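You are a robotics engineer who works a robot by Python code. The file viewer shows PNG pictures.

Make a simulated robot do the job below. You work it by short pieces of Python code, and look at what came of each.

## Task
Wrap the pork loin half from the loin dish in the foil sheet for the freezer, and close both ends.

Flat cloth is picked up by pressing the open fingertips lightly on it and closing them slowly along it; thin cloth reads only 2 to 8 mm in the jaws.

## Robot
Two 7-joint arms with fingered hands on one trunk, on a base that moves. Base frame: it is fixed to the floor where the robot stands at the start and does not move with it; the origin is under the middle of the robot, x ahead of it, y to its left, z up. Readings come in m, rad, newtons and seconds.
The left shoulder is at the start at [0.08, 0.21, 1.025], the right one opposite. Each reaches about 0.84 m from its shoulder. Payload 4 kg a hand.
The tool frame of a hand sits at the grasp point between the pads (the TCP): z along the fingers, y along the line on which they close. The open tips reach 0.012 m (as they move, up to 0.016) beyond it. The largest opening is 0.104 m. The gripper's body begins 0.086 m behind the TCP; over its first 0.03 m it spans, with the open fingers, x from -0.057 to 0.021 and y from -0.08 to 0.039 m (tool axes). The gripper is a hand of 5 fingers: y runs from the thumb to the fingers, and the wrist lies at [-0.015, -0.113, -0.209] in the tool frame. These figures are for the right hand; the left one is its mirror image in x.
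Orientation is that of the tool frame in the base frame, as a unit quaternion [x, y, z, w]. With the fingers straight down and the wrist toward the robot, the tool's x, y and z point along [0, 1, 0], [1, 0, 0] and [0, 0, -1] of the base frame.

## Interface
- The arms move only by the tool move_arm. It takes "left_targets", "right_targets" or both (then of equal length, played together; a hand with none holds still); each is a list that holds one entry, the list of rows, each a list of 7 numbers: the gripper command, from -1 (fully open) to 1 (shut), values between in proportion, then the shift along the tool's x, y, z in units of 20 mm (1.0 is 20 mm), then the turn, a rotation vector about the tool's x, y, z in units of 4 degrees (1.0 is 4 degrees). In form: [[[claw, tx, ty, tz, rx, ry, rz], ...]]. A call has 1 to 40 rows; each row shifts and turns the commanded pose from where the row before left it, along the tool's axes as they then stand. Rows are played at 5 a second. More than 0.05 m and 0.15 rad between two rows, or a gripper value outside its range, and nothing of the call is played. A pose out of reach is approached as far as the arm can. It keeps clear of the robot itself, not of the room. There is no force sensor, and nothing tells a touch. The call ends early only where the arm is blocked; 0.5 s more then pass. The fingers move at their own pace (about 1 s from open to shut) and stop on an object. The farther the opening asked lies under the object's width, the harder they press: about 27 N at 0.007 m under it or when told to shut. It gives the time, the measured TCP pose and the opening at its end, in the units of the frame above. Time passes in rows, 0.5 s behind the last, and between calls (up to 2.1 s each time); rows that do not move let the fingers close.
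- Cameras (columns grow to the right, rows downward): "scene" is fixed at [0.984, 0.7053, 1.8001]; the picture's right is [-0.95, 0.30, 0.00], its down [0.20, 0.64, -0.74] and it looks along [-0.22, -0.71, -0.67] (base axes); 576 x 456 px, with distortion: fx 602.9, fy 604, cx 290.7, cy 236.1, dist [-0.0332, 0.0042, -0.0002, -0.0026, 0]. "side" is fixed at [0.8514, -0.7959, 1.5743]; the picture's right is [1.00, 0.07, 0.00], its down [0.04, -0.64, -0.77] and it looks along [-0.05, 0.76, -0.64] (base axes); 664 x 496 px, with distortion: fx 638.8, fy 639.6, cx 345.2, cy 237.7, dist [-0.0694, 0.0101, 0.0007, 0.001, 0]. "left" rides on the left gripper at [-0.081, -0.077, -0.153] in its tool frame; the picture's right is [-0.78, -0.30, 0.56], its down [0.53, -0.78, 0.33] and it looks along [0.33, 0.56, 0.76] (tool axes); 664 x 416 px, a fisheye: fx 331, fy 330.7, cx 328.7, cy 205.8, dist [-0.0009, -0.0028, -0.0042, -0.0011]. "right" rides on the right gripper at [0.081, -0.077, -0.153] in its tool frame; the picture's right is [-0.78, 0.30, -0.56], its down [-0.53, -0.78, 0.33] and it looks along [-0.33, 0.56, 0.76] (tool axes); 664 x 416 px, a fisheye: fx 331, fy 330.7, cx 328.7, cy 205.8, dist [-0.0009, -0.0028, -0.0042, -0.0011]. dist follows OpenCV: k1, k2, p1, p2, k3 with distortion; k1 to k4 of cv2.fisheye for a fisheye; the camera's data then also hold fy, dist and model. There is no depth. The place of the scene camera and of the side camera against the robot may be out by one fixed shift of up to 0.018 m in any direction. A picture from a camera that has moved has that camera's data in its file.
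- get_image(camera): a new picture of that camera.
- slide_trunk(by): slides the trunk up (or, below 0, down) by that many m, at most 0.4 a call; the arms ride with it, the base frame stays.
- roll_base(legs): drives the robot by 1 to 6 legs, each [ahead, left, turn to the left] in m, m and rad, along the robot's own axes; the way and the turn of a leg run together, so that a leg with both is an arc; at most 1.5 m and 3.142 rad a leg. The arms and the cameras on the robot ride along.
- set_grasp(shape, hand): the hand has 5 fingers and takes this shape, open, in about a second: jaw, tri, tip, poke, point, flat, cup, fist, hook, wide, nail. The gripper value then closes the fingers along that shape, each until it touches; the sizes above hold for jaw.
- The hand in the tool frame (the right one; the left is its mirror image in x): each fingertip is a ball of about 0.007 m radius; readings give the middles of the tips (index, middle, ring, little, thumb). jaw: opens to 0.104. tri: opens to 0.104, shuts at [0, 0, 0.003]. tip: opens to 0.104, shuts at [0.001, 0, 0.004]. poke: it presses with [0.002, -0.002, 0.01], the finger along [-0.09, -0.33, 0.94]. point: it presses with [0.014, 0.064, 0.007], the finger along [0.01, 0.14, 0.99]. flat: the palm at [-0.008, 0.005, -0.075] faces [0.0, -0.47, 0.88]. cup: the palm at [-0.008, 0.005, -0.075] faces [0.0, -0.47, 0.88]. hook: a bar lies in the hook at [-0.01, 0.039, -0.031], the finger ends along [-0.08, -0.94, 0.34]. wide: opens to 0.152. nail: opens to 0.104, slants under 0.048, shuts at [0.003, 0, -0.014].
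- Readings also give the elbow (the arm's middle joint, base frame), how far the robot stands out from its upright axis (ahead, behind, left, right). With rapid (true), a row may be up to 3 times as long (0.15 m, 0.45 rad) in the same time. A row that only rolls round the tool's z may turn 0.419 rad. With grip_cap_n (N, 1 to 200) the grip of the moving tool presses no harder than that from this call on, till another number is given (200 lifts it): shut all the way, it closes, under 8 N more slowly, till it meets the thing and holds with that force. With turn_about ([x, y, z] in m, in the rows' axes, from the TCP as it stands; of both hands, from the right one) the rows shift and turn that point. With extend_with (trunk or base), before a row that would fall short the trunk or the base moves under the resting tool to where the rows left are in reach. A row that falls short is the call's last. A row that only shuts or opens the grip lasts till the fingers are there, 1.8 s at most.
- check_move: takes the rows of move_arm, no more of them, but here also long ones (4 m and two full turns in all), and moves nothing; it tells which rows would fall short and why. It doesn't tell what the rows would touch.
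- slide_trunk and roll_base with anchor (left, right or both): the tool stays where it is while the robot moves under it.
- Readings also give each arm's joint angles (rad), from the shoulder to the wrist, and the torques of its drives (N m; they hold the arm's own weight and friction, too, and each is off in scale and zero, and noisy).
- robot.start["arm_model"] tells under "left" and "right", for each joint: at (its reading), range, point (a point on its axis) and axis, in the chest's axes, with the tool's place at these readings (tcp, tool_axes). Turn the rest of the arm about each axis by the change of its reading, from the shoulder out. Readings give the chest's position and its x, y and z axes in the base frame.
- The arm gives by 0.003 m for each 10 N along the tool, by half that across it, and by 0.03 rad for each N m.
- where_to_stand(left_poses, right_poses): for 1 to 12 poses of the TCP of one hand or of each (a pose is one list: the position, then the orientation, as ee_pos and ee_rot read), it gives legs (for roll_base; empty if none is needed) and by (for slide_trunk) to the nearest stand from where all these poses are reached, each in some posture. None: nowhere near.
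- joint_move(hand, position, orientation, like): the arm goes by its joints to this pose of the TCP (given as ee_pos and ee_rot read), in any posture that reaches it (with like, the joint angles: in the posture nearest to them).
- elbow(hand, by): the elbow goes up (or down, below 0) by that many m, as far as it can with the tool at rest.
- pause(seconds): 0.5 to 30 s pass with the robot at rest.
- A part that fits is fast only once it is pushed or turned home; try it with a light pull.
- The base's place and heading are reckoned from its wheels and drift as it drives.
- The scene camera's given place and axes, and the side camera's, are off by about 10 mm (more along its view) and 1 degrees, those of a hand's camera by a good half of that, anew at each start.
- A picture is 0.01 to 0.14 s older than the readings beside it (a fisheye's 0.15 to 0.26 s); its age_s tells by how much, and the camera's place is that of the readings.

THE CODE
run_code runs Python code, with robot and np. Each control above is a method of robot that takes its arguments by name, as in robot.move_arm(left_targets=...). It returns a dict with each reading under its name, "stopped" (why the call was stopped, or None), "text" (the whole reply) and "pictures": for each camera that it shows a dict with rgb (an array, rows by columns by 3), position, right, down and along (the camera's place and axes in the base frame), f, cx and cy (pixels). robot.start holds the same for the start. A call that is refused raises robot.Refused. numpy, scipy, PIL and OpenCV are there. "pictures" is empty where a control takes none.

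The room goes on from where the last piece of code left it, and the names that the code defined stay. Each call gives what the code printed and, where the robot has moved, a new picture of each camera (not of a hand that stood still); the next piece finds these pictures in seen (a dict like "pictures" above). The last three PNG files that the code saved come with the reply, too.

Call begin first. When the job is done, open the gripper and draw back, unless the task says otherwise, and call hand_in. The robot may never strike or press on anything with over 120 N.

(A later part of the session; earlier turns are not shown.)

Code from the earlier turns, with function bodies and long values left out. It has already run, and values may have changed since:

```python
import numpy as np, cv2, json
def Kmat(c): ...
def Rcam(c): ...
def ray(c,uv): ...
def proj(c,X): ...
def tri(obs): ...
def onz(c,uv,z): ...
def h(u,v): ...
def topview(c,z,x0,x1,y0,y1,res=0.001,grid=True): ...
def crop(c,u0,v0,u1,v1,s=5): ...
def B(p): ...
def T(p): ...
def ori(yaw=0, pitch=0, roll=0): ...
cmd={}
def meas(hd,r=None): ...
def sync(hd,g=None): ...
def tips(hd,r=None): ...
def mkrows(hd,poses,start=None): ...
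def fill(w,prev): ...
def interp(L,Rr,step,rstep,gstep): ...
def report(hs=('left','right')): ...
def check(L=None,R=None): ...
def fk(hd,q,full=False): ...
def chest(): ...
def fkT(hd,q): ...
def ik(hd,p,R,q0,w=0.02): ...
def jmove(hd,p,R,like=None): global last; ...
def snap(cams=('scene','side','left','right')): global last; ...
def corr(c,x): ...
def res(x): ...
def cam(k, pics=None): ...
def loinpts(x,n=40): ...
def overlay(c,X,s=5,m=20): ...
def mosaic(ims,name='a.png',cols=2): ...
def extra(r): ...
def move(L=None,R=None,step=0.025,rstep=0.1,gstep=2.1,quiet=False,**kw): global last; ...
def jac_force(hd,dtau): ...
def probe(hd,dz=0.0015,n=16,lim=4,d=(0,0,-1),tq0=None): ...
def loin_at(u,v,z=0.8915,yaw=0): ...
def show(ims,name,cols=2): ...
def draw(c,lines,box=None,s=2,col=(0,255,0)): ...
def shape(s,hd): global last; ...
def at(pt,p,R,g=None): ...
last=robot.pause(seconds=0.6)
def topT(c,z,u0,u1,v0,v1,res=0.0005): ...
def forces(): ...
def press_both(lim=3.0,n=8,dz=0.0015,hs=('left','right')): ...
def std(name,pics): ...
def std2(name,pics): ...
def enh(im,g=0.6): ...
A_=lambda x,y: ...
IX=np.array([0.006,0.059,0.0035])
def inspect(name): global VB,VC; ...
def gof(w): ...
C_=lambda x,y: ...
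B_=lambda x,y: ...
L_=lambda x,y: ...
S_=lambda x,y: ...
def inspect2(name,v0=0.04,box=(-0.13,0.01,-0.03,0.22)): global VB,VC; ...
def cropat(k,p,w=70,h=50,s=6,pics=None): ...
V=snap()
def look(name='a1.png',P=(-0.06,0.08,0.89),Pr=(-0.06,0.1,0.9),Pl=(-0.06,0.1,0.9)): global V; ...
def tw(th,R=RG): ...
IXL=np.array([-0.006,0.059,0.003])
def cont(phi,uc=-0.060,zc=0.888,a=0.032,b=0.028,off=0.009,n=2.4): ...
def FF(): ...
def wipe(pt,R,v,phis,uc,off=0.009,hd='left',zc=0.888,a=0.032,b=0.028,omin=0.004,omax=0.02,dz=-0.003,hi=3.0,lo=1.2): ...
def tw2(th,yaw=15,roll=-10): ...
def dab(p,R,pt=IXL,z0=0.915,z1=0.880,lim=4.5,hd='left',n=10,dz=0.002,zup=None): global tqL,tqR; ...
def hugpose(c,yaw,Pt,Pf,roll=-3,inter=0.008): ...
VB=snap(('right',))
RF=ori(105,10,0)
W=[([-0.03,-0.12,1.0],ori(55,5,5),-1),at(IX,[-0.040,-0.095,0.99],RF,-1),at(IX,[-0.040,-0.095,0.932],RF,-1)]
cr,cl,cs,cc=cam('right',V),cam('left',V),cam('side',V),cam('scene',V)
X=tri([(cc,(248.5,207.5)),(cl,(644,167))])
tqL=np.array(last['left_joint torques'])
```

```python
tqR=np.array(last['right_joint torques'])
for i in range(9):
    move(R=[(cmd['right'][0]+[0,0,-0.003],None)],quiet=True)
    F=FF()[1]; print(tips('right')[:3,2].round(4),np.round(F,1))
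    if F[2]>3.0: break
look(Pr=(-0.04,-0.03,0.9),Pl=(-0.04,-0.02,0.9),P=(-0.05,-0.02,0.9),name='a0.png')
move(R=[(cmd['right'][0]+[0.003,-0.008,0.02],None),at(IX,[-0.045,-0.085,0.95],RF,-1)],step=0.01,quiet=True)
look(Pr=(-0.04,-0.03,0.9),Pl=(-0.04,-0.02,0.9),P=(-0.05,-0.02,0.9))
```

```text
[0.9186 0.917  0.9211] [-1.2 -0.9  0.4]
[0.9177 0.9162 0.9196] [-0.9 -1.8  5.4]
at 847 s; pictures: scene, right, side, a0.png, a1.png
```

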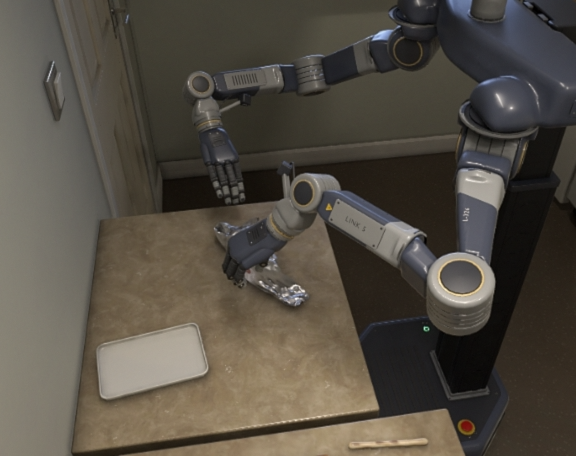

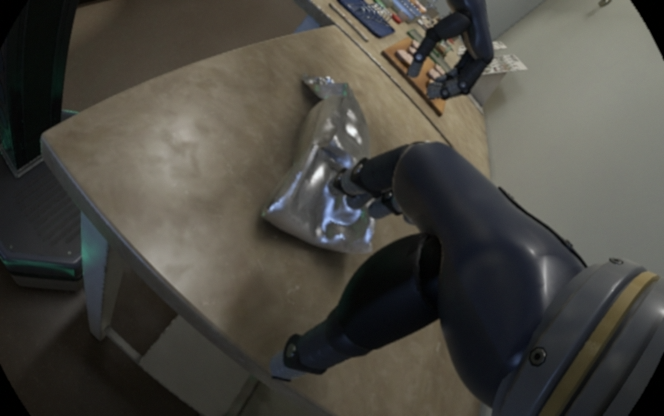

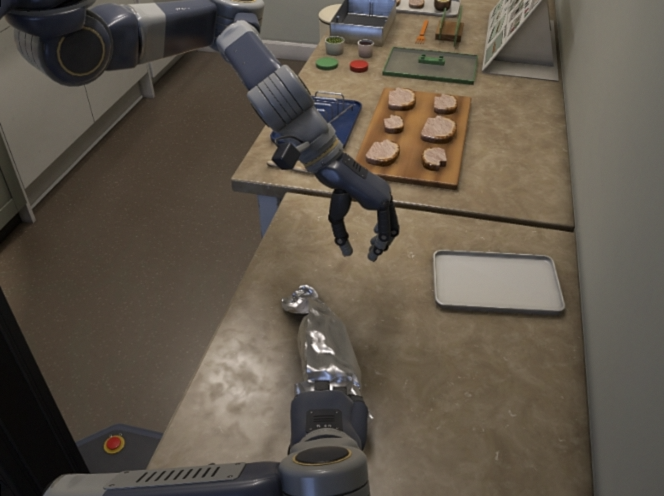

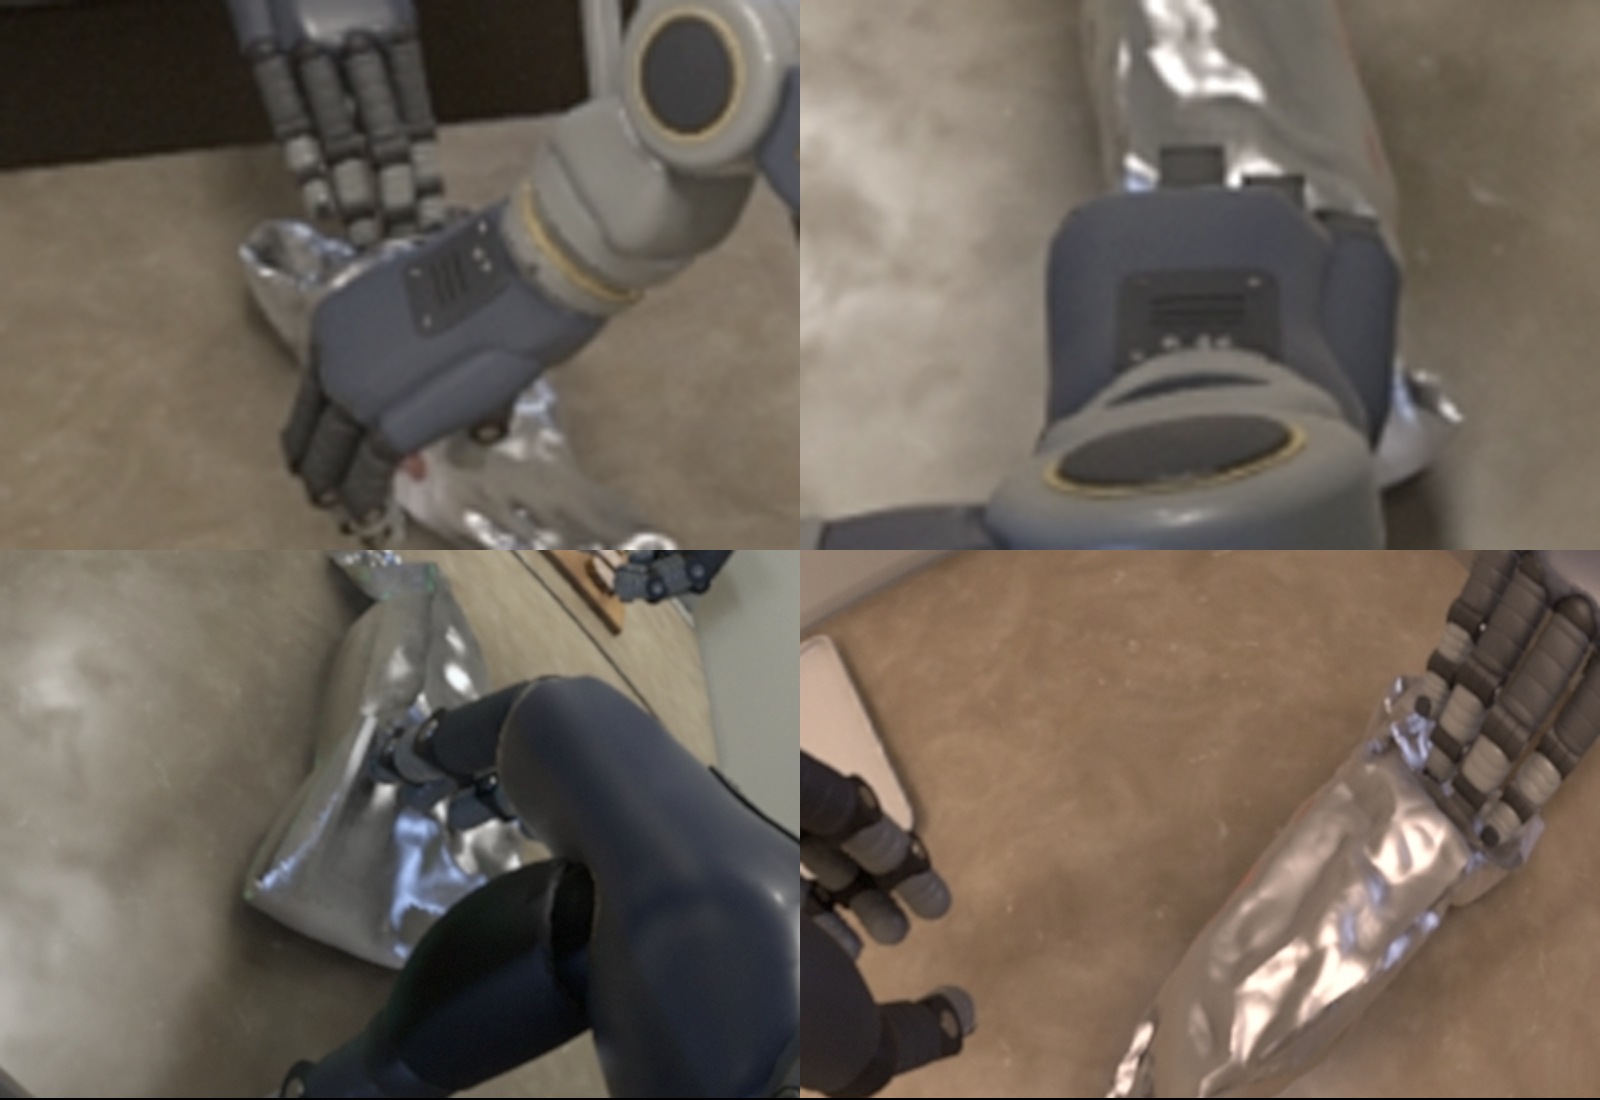

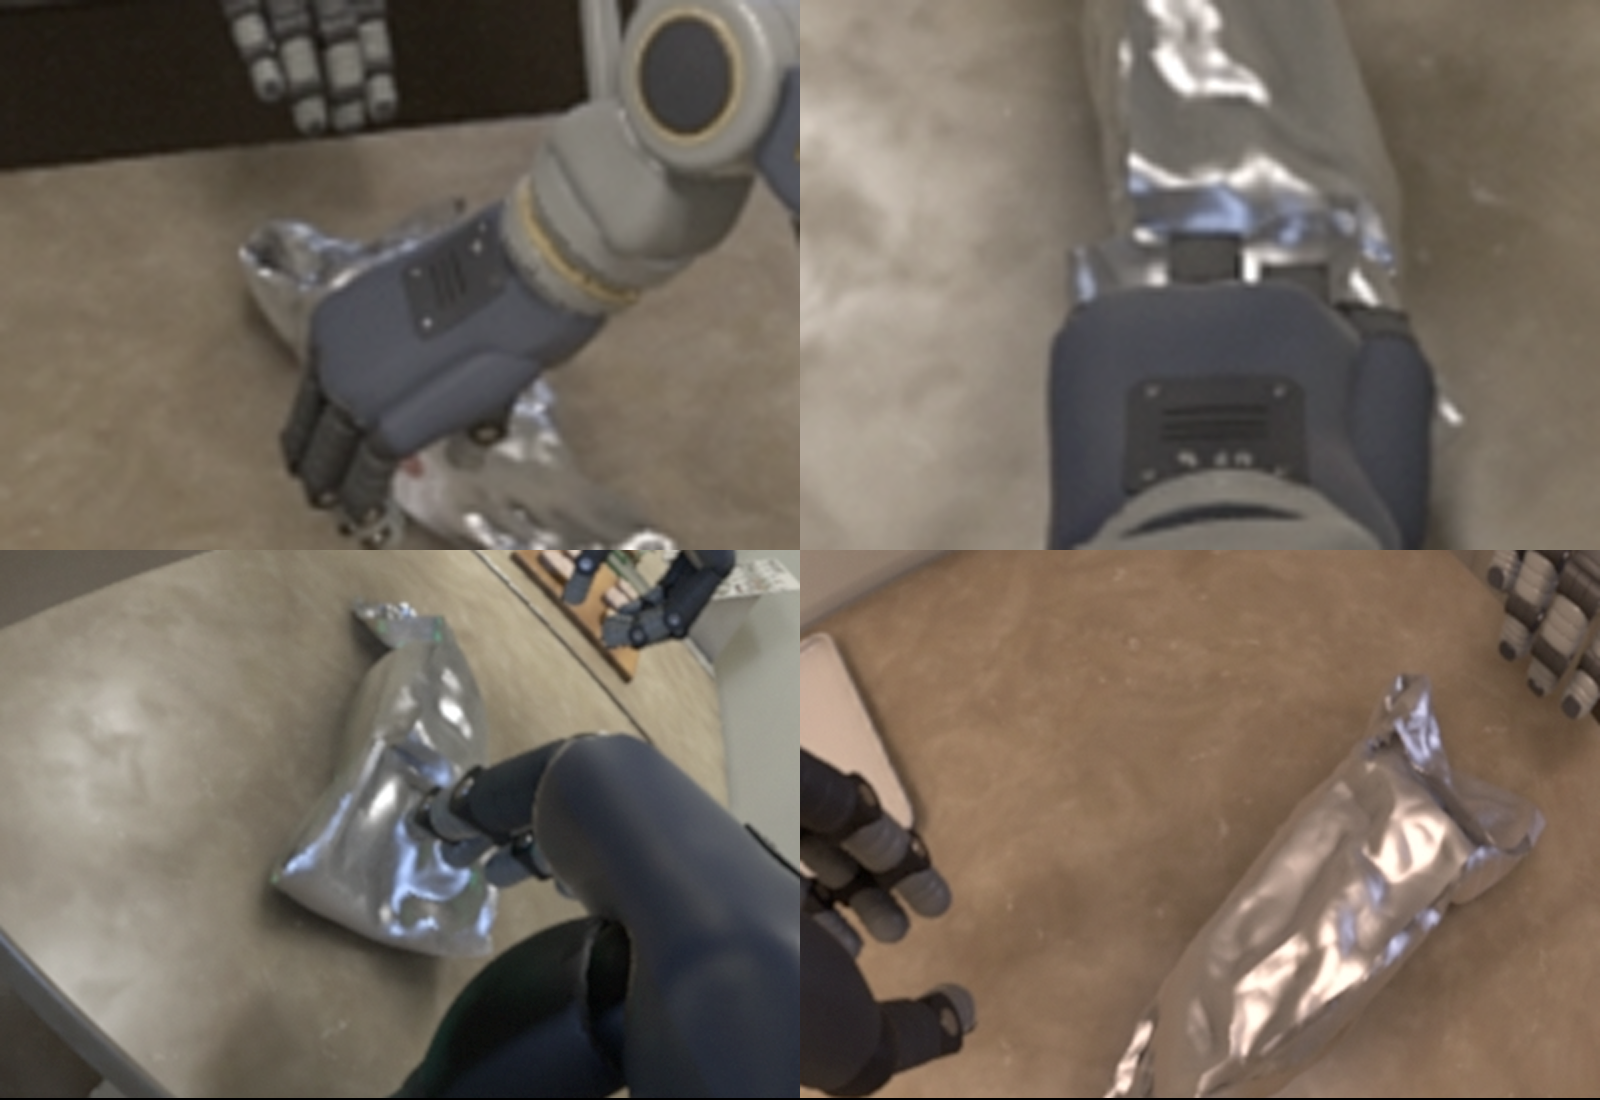

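```python
move(R=[([-0.03,-0.15,1.0],ori(60,5,5),0.8),([-0.03,-0.2,1.0],ori(5,0,25),0.8)],step=0.02,quiet=True)
RD=ori(17,0,-5)
def dab2(u,v,R,z0=0.945,z1=0.926,zmin=0.909,lim=2.0,du=0.0):
    global tqL,tqR
    move(L=[at(IXL,[u,v,z0],R,-1)],step=0.015,quiet=True)
    move(L=[at(IXL,[u,v,z1],R,-1)],step=0.006,quiet=True)
    tqL=np.array(last['left_joint torques']); z=z1
    while z>zmin:
        z-=0.0025; u+=du
        move(L=[at(IXL,[u,v,z],R,-1)],quiet=True)
        F=FF()[0]
        if F[2]>lim: break
    print(tips('left')[:3].round(4).tolist(),np.round(F,1))
    move(L=[at(IXL,[u-0.003,v,z0],R,-1)],step=0.01,quiet=True)
move(L=[at(IXL,[-0.072,0.0,0.97],RD,-1)],step=0.02,quiet=True)
dab2(-0.072,-0.004,RD)
dab2(-0.082,0.036,RD)
move(L=[(cmd['left'][0]+[0,0.03,0.02],None),([-0.04,0.15,0.975],ori(5,0,-10),0.6)],step=0.02,quiet=True)
move(R=[([-0.17,-0.12,0.99],ori(10,12,10),0.8),([-0.17,-0.04,0.915],ori(12,22,5),0.8)],step=0.02,quiet=True)
robot.pause(seconds=0.5)
look(Pr=(-0.06,0.06,0.9),Pl=(-0.06,0.06,0.9),P=(-0.06,0.04,0.89))
cr,cl,cs,cc=cam('right',V),cam('left',V),cam('side',V),cam('scene',V)
show([enh(topT(c,0.915,-0.15,0.03,-0.11,0.21,0.00028),.75) for c in (cl,)],'a2.png',1)
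```

```text
[[-0.0715, -0.0034, 0.9176], [-0.0742, 0.0122, 0.9146], [-0.0795, 0.0296, 0.9173]] [ 0.1 -0.   2.1]
[[-0.0809, 0.0356, 0.9203], [-0.0835, 0.0511, 0.9173], [-0.0888, 0.0686, 0.9198]] [-0.9  1.5  3.7]
at 874 s; pictures: scene, right, left, side, a1.png, a2.png
```

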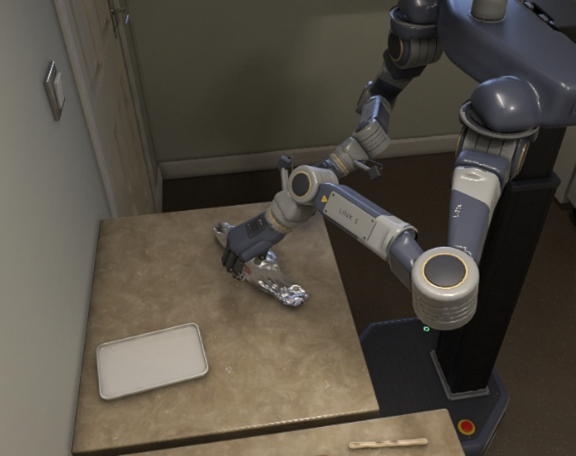

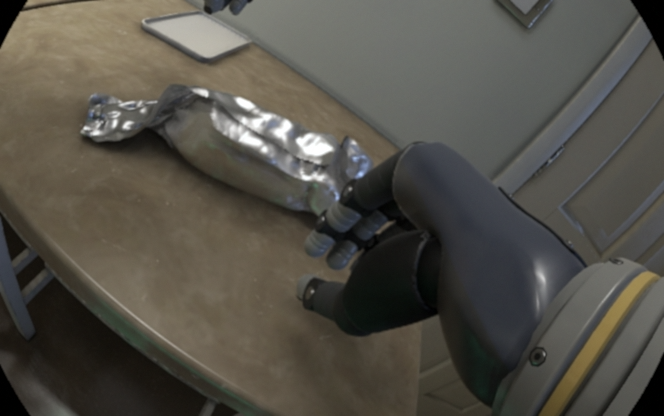

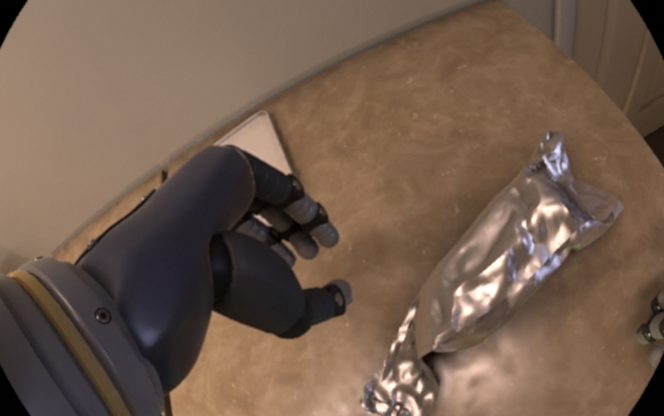

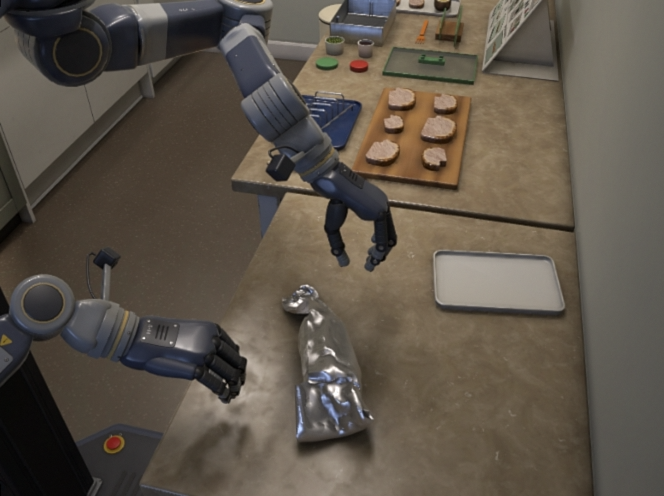

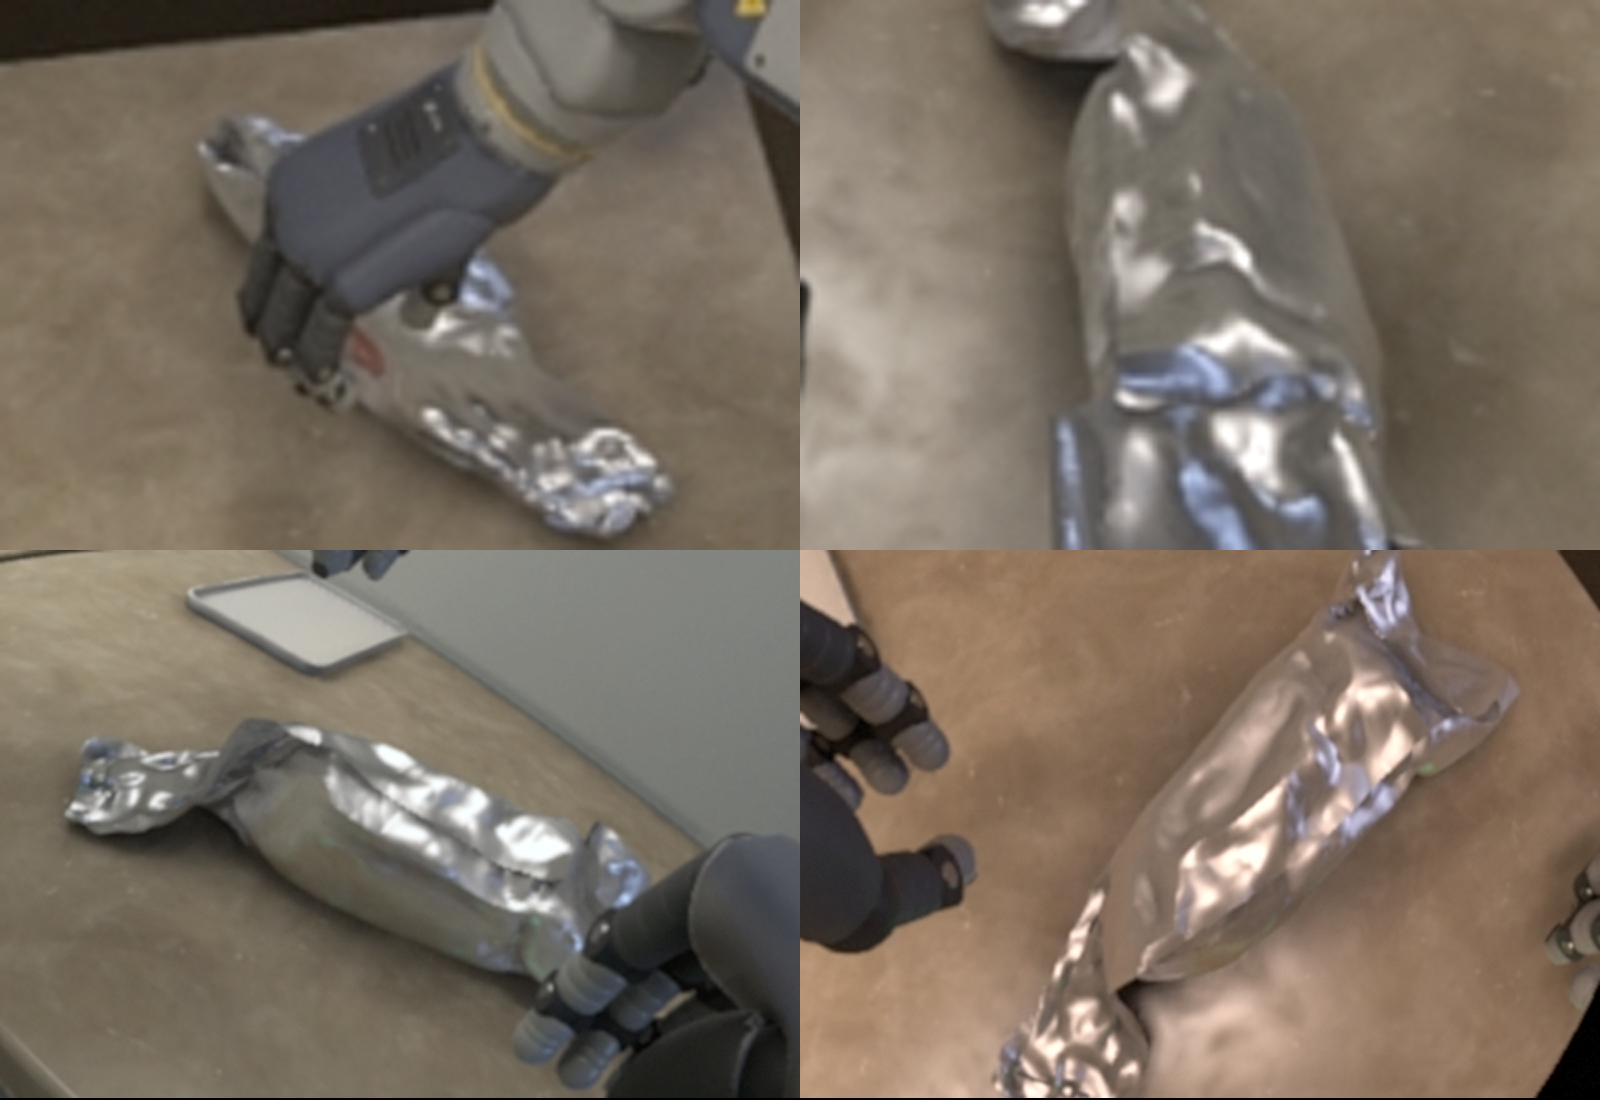

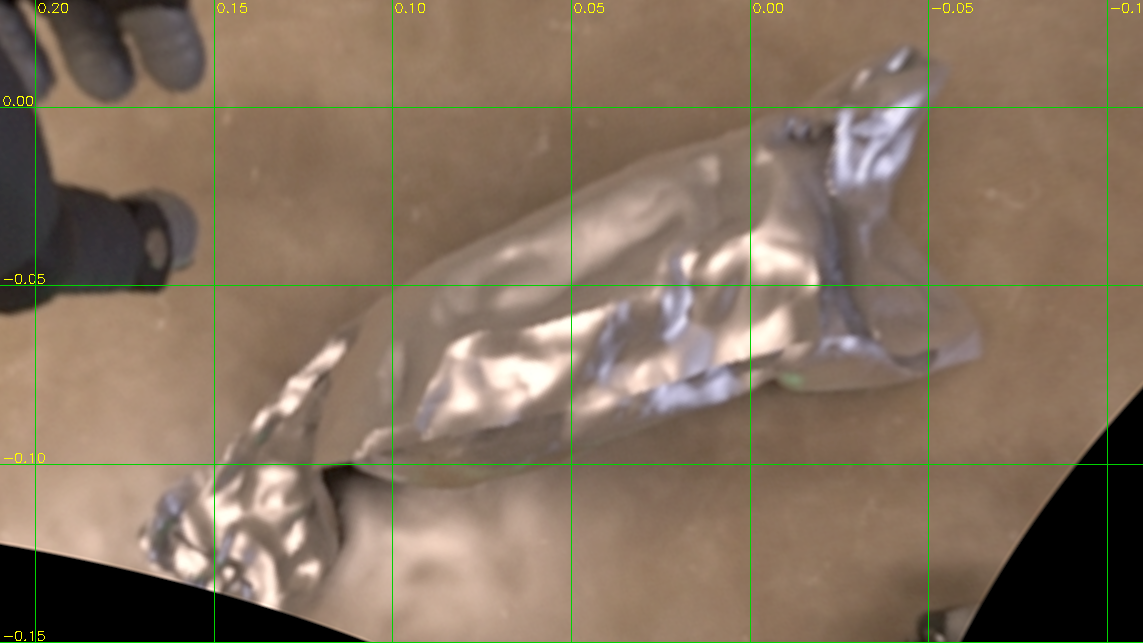

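```python
move(R=[([-0.21,-0.10,0.915],ori(15,22,5),0.8)],step=0.02,quiet=True)
RD2=ori(17,0,-24)
move(L=[at(IXL,[-0.088,0.10,0.965],RD2,-1)],step=0.02,quiet=True)
move(L=[at(IXL,[-0.089,0.100,0.935],RD2,-1)],step=0.01,quiet=True)
move(L=[at(IXL,[-0.089,0.100,0.930],RD2,-1)],step=0.01,quiet=True)
tqL=np.array(last['left_joint torques'])
for i in range(10):
    move(L=[(cmd['left'][0]+[-0.0006,0.0,-0.003],None)],quiet=True)
    F=FF()[0]; print(tips('left')[:3].round(4).tolist(),np.round(F,1))
    if F[2]>2.0: break
look(Pr=(-0.08,0.09,0.9),Pl=(-0.07,0.08,0.9),P=(-0.07,0.08,0.89),name='a0.png')
move(L=[(cmd['left'][0]+[-0.002,0.006,0.012],None),(cmd['left'][0]+[0,0.015,0.05],None),([-0.05,0.22,0.98],ori(0,0,-15),0.6)],step=0.012,quiet=True)
move(R=[([-0.18,-0.02,0.915],ori(15,22,5),0.8)],step=0.02,quiet=True)
robot.pause(seconds=0.5)
look(Pr=(-0.08,0.09,0.9),Pl=(-0.07,0.08,0.9),P=(-0.07,0.06,0.89))
```

```text
NOTE ['right hand out of reach, approached as far as the arm can: row 4 (row 4: joint 3 at its end (1 is at the shoulder); short by 0.014 m and 0.017 rad)']
STOPPED None
right pos [-0.2011 -0.0888  0.9173] err mm [ 8.9 11.2  2.3] rot err [ 0.4  0.1 -0.9] w 0.0104 q [1.114, 1.063, -2.564, 2.334, -0.559, -1.255, 1.719]
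[[-0.0876, 0.0992, 0.9287], [-0.092, 0.1134, 0.921], [-0.0968, 0.1288, 0.9168]] [ 1.3 -1.6 -1.3]
[[-0.0881, 0.0999, 0.9255], [-0.0925, 0.1141, 0.9179], [-0.0973, 0.1294, 0.9136]] [ 1.  -0.3 -0.9]
[[-0.089, 0.0987, 0.9235], [-0.0933, 0.1129, 0.9158], [-0.0981, 0.1283, 0.9116]] [ 0.2 -0.1  0.1]
[[-0.0901, 0.099, 0.921], [-0.0945, 0.1132, 0.9134], [-0.0992, 0.1285, 0.9091]] [-0.3  0.6  0.6]
[[-0.0903, 0.0996, 0.9166], [-0.0947, 0.1139, 0.909], [-0.0995, 0.1292, 0.9047]] [ 0.7  0.2 -0.2]
[[-0.091, 0.1, 0.9136], [-0.0954, 0.1143, 0.906], [-0.1001, 0.1296, 0.9017]] [ 0.8  0.  -0.1]
[[-0.0915, 0.1004, 0.9134], [-0.0959, 0.1149, 0.9046], [-0.1007, 0.1303, 0.9004]] [0.2 0.5 0.9]
[[-0.0915, 0.1004, 0.9077], [-0.096, 0.1149, 0.8989], [-0.1008, 0.1302, 0.8947]] [ 0.4  1.4 -0.1]
[[-0.0927, 0.1003, 0.9057], [-0.097, 0.1147, 0.8981], [-0.1017, 0.1301, 0.8938]] [0.6 1.5 0.5]
[[-0.1025, 0.0946, 0.9007], [-0.0976, 0.1129, 0.8947], [-0.1023, 0.1283, 0.8904]] [ 2.2 -1.6 -2.2]
at 893 s; pictures: scene, right, left, side, a0.png, a1.png
```

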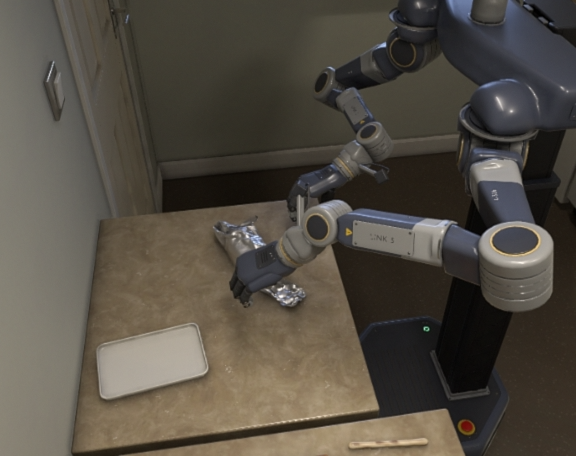

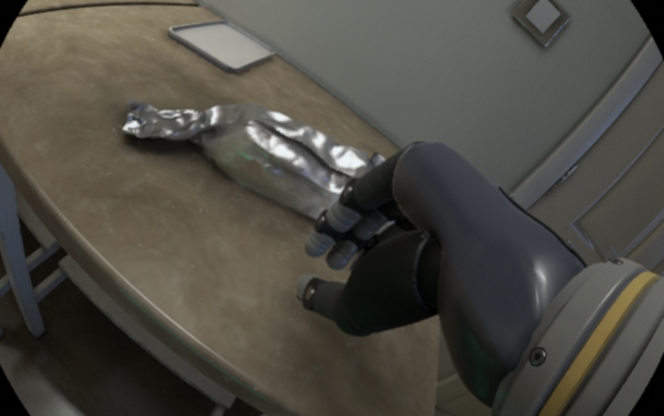

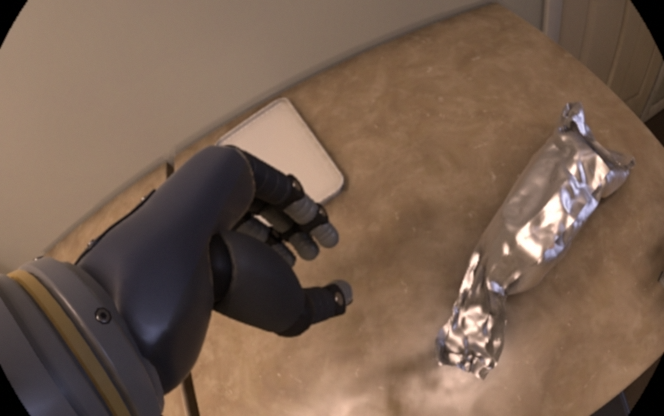

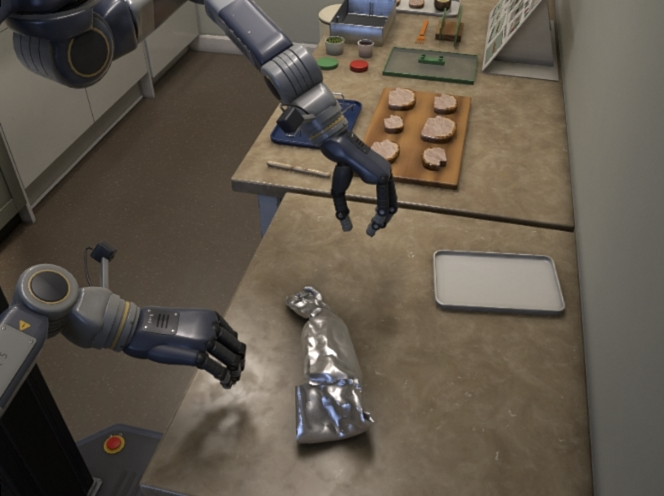

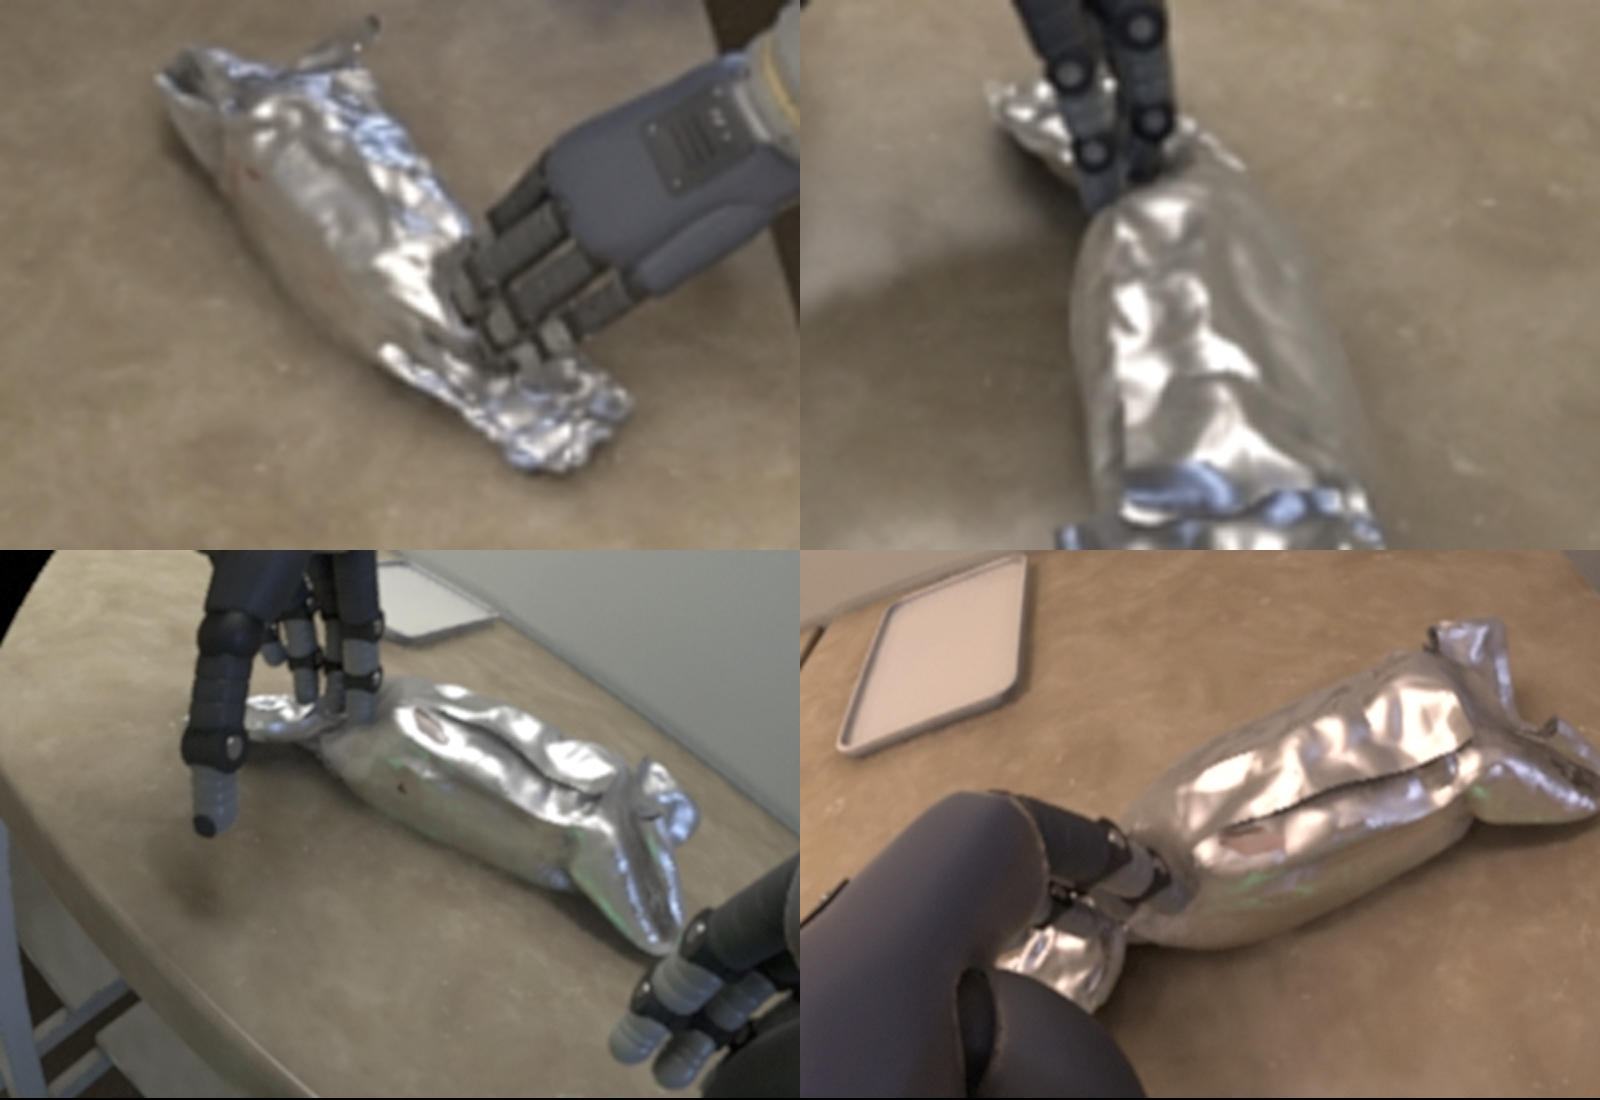

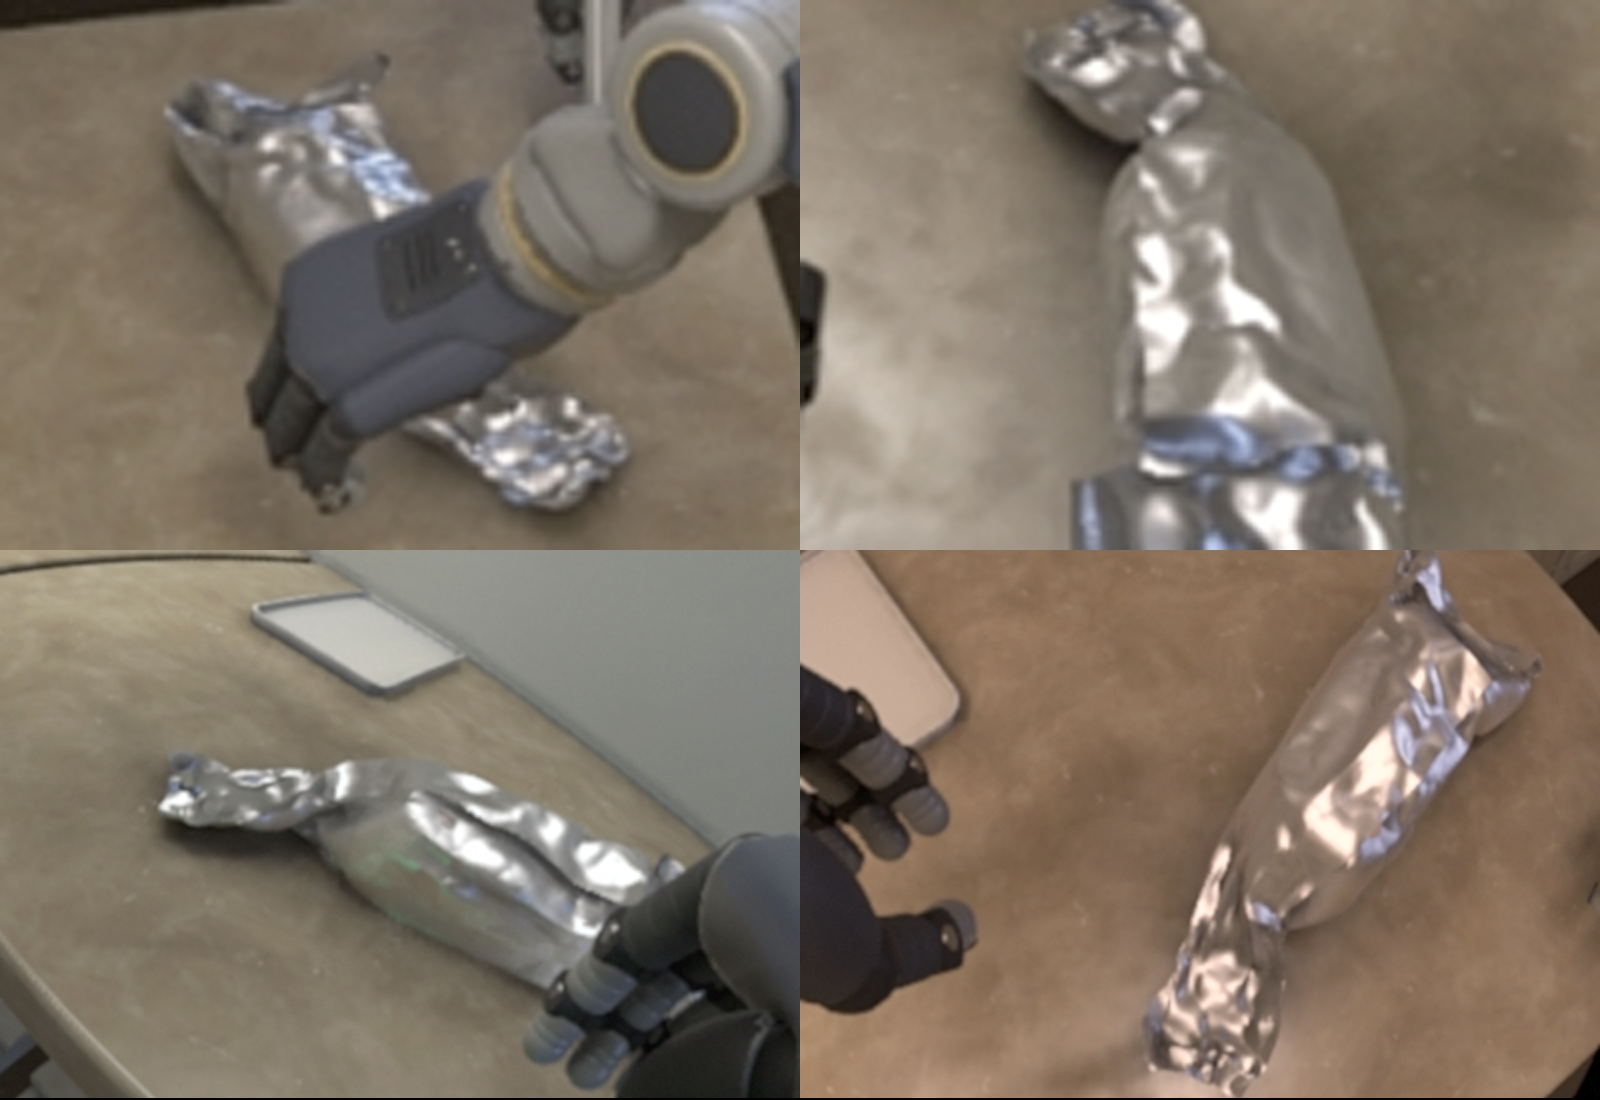

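```python
move(R=[([-0.16,-0.04,0.98],ori(10,12,5),0.8),([-0.03,-0.05,0.98],ori(10,0,10),0.8)],L=[([-0.05,0.22,0.98],None,None),([-0.04,0.17,0.975],ori(5,0,-10),0.6)],step=0.02,quiet=True)
robot.pause(seconds=0.5)
V=snap(); cr,cl=cam('right',V),cam('left',V)
show([enh(topT(c,0.915,-0.15,0.03,-0.11,0.21,0.00028),.75) for c in (cr,cl)],'a2.png',1)
move(R=[([-0.10,-0.10,0.99],ori(10,8,10),0.8),([-0.12,-0.13,0.93],ori(15,15,15),0.8)],step=0.02,quiet=True)
robot.pause(seconds=0.5)
VB=snap(('right',))
move(R=[([-0.08,-0.13,0.99],ori(20,8,10),0.8),([0.05,-0.08,0.99],ori(60,0,0),0.8),([0.07,-0.05,0.93],ori(70,0,0),0.8)],step=0.02,quiet=True)
robot.pause(seconds=0.5)
VC=snap()
P=(-0.035,-0.04,0.9)
show([enh(cropat('right',P,133,100,3,VB),.7),enh(cropat('right',P,133,100,3,VC),.7)],'a1.png',2)
```

```text
at 903 s; pictures: scene, right, left, side, a2.png, a1.png
```

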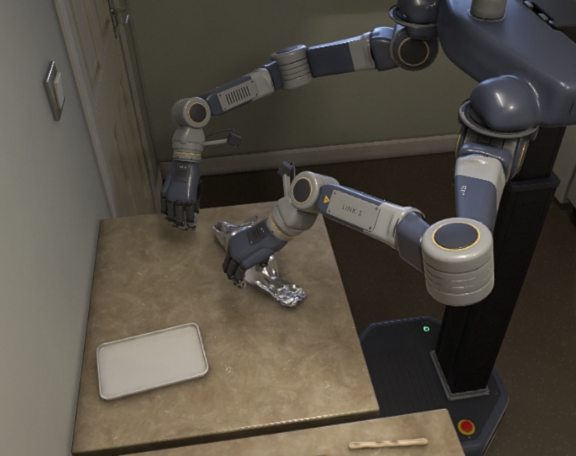

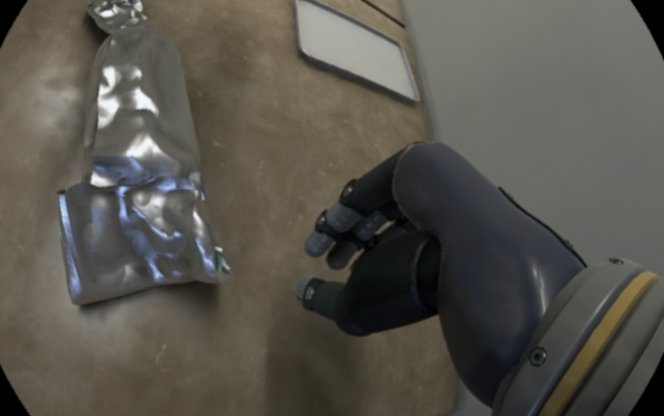

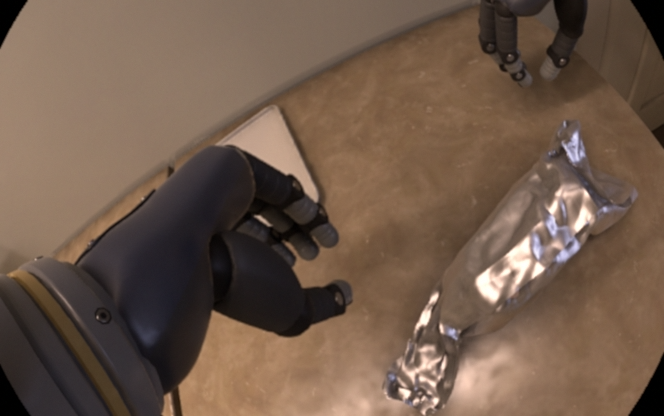

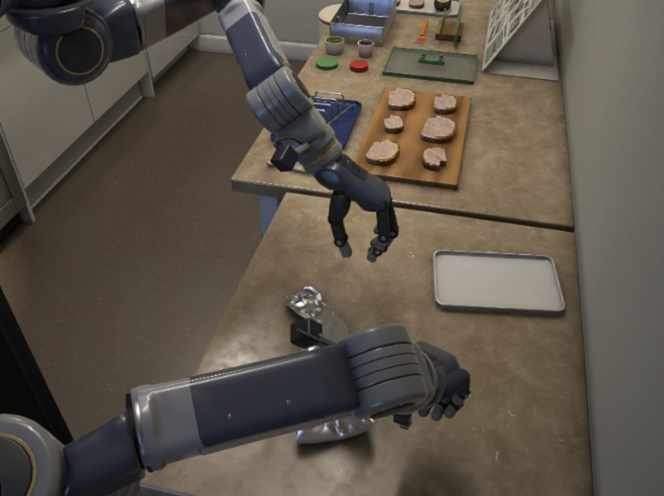

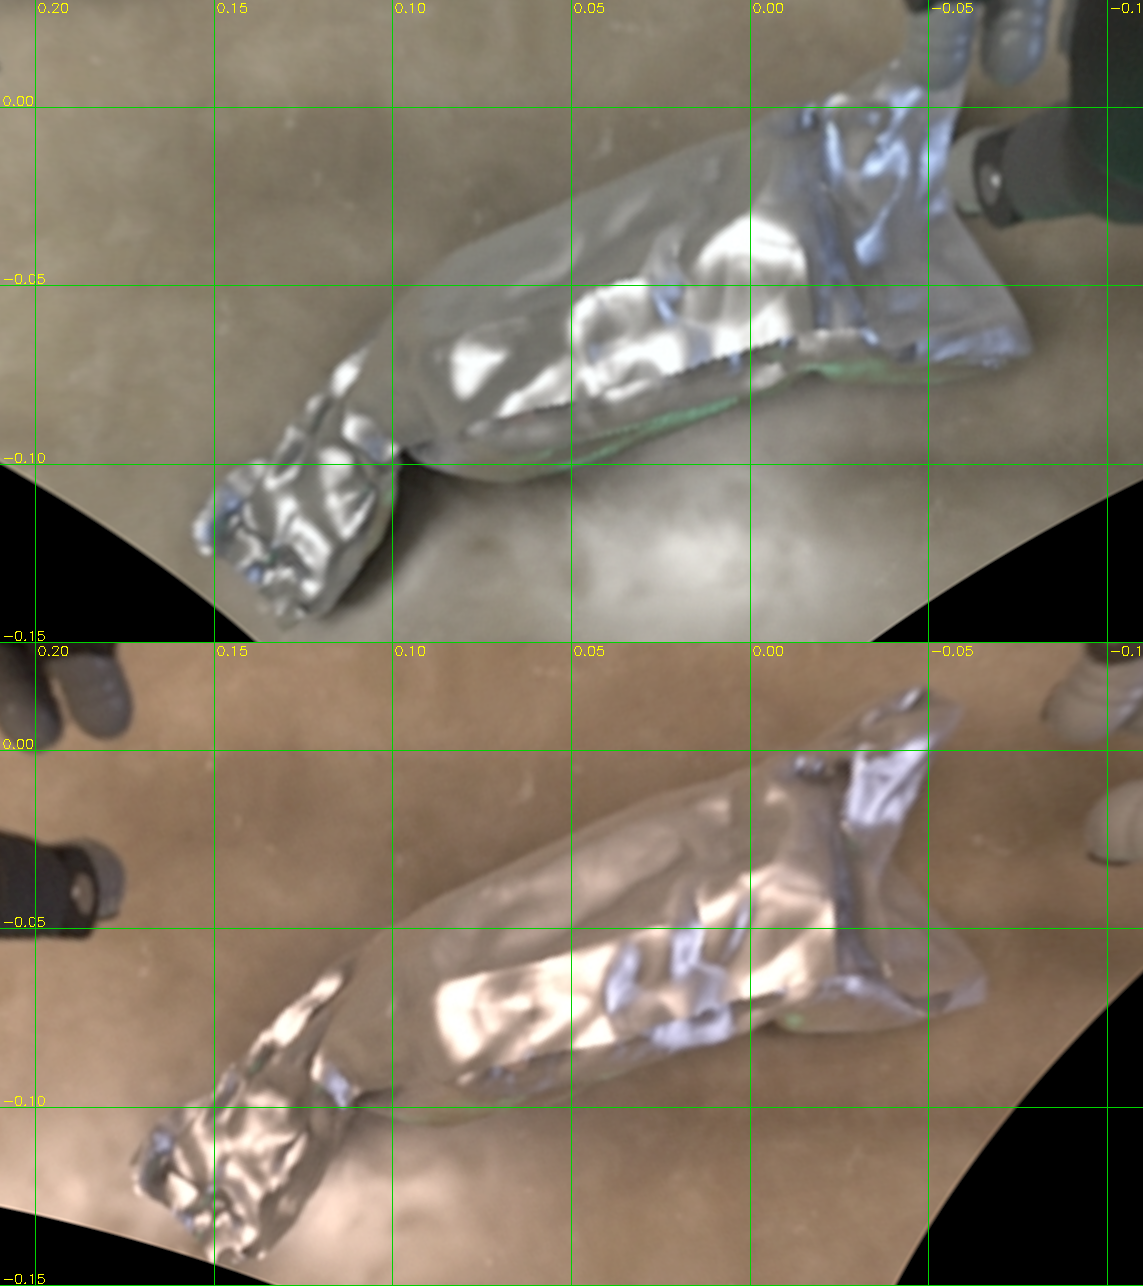

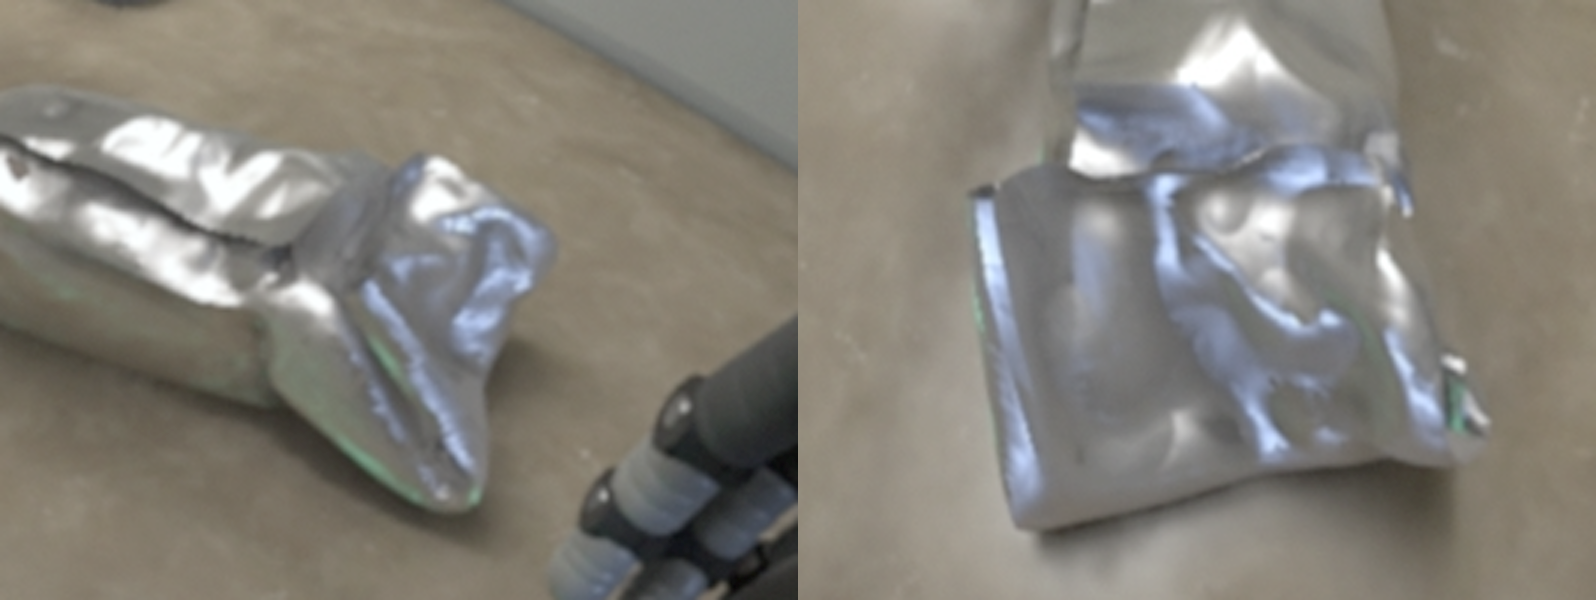

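```python
move(R=[([0.07,-0.03,0.99],ori(60,0,0),0.8),([0.10,0.08,0.97],ori(75,0,0),0.8)],L=[([-0.06,0.27,1.0],ori(-30,0,-10),0.6),([-0.08,0.27,0.96],ori(-65,10,0),0.6)],step=0.02,quiet=True)
robot.pause(seconds=0.5)
VB=snap(('right','left'))
move(R=[([0.05,-0.05,1.02],ori(45,0,0),0.0),([-0.10,-0.22,1.06],ori(5,5,10),-1)],L=[([-0.08,0.29,1.03],ori(-40,5,-5),0.0),([-0.14,0.33,1.08],ori(-5,5,-10),-1)],step=0.02)
robot.pause(seconds=3)
VC=snap()
P=(-0.06,0.045,0.89)
show([enh(cropat('scene',P,72,54,5,VC),.8),enh(cropat('side',P,120,90,3,VC),.8),enh(cropat('right',P,180,135,2,VB),.75),enh(cropat('left',(-0.08,0.09,0.89),180,135,2,VB),.75)],'a1.png',2)
```

```text
left pos [-0.1396  0.33    1.0811] err mm [0.4 0.  1.1] rot err [ 0.1 -0.4 -0. ] w 0.0973 q [1.503, 0.922, -0.909, 2.087, 1.218, -1.627, 0.18]
right pos [-0.1017 -0.2202  1.0573] err mm [-1.7 -0.2 -2.7] rot err [ 0.2 -0.1  0. ] w 0.0949 q [1.372, 1.401, -1.442, 2.183, 1.119, -1.119, 0.826]
at 917 s; pictures: scene, right, left, side, a1.png
```

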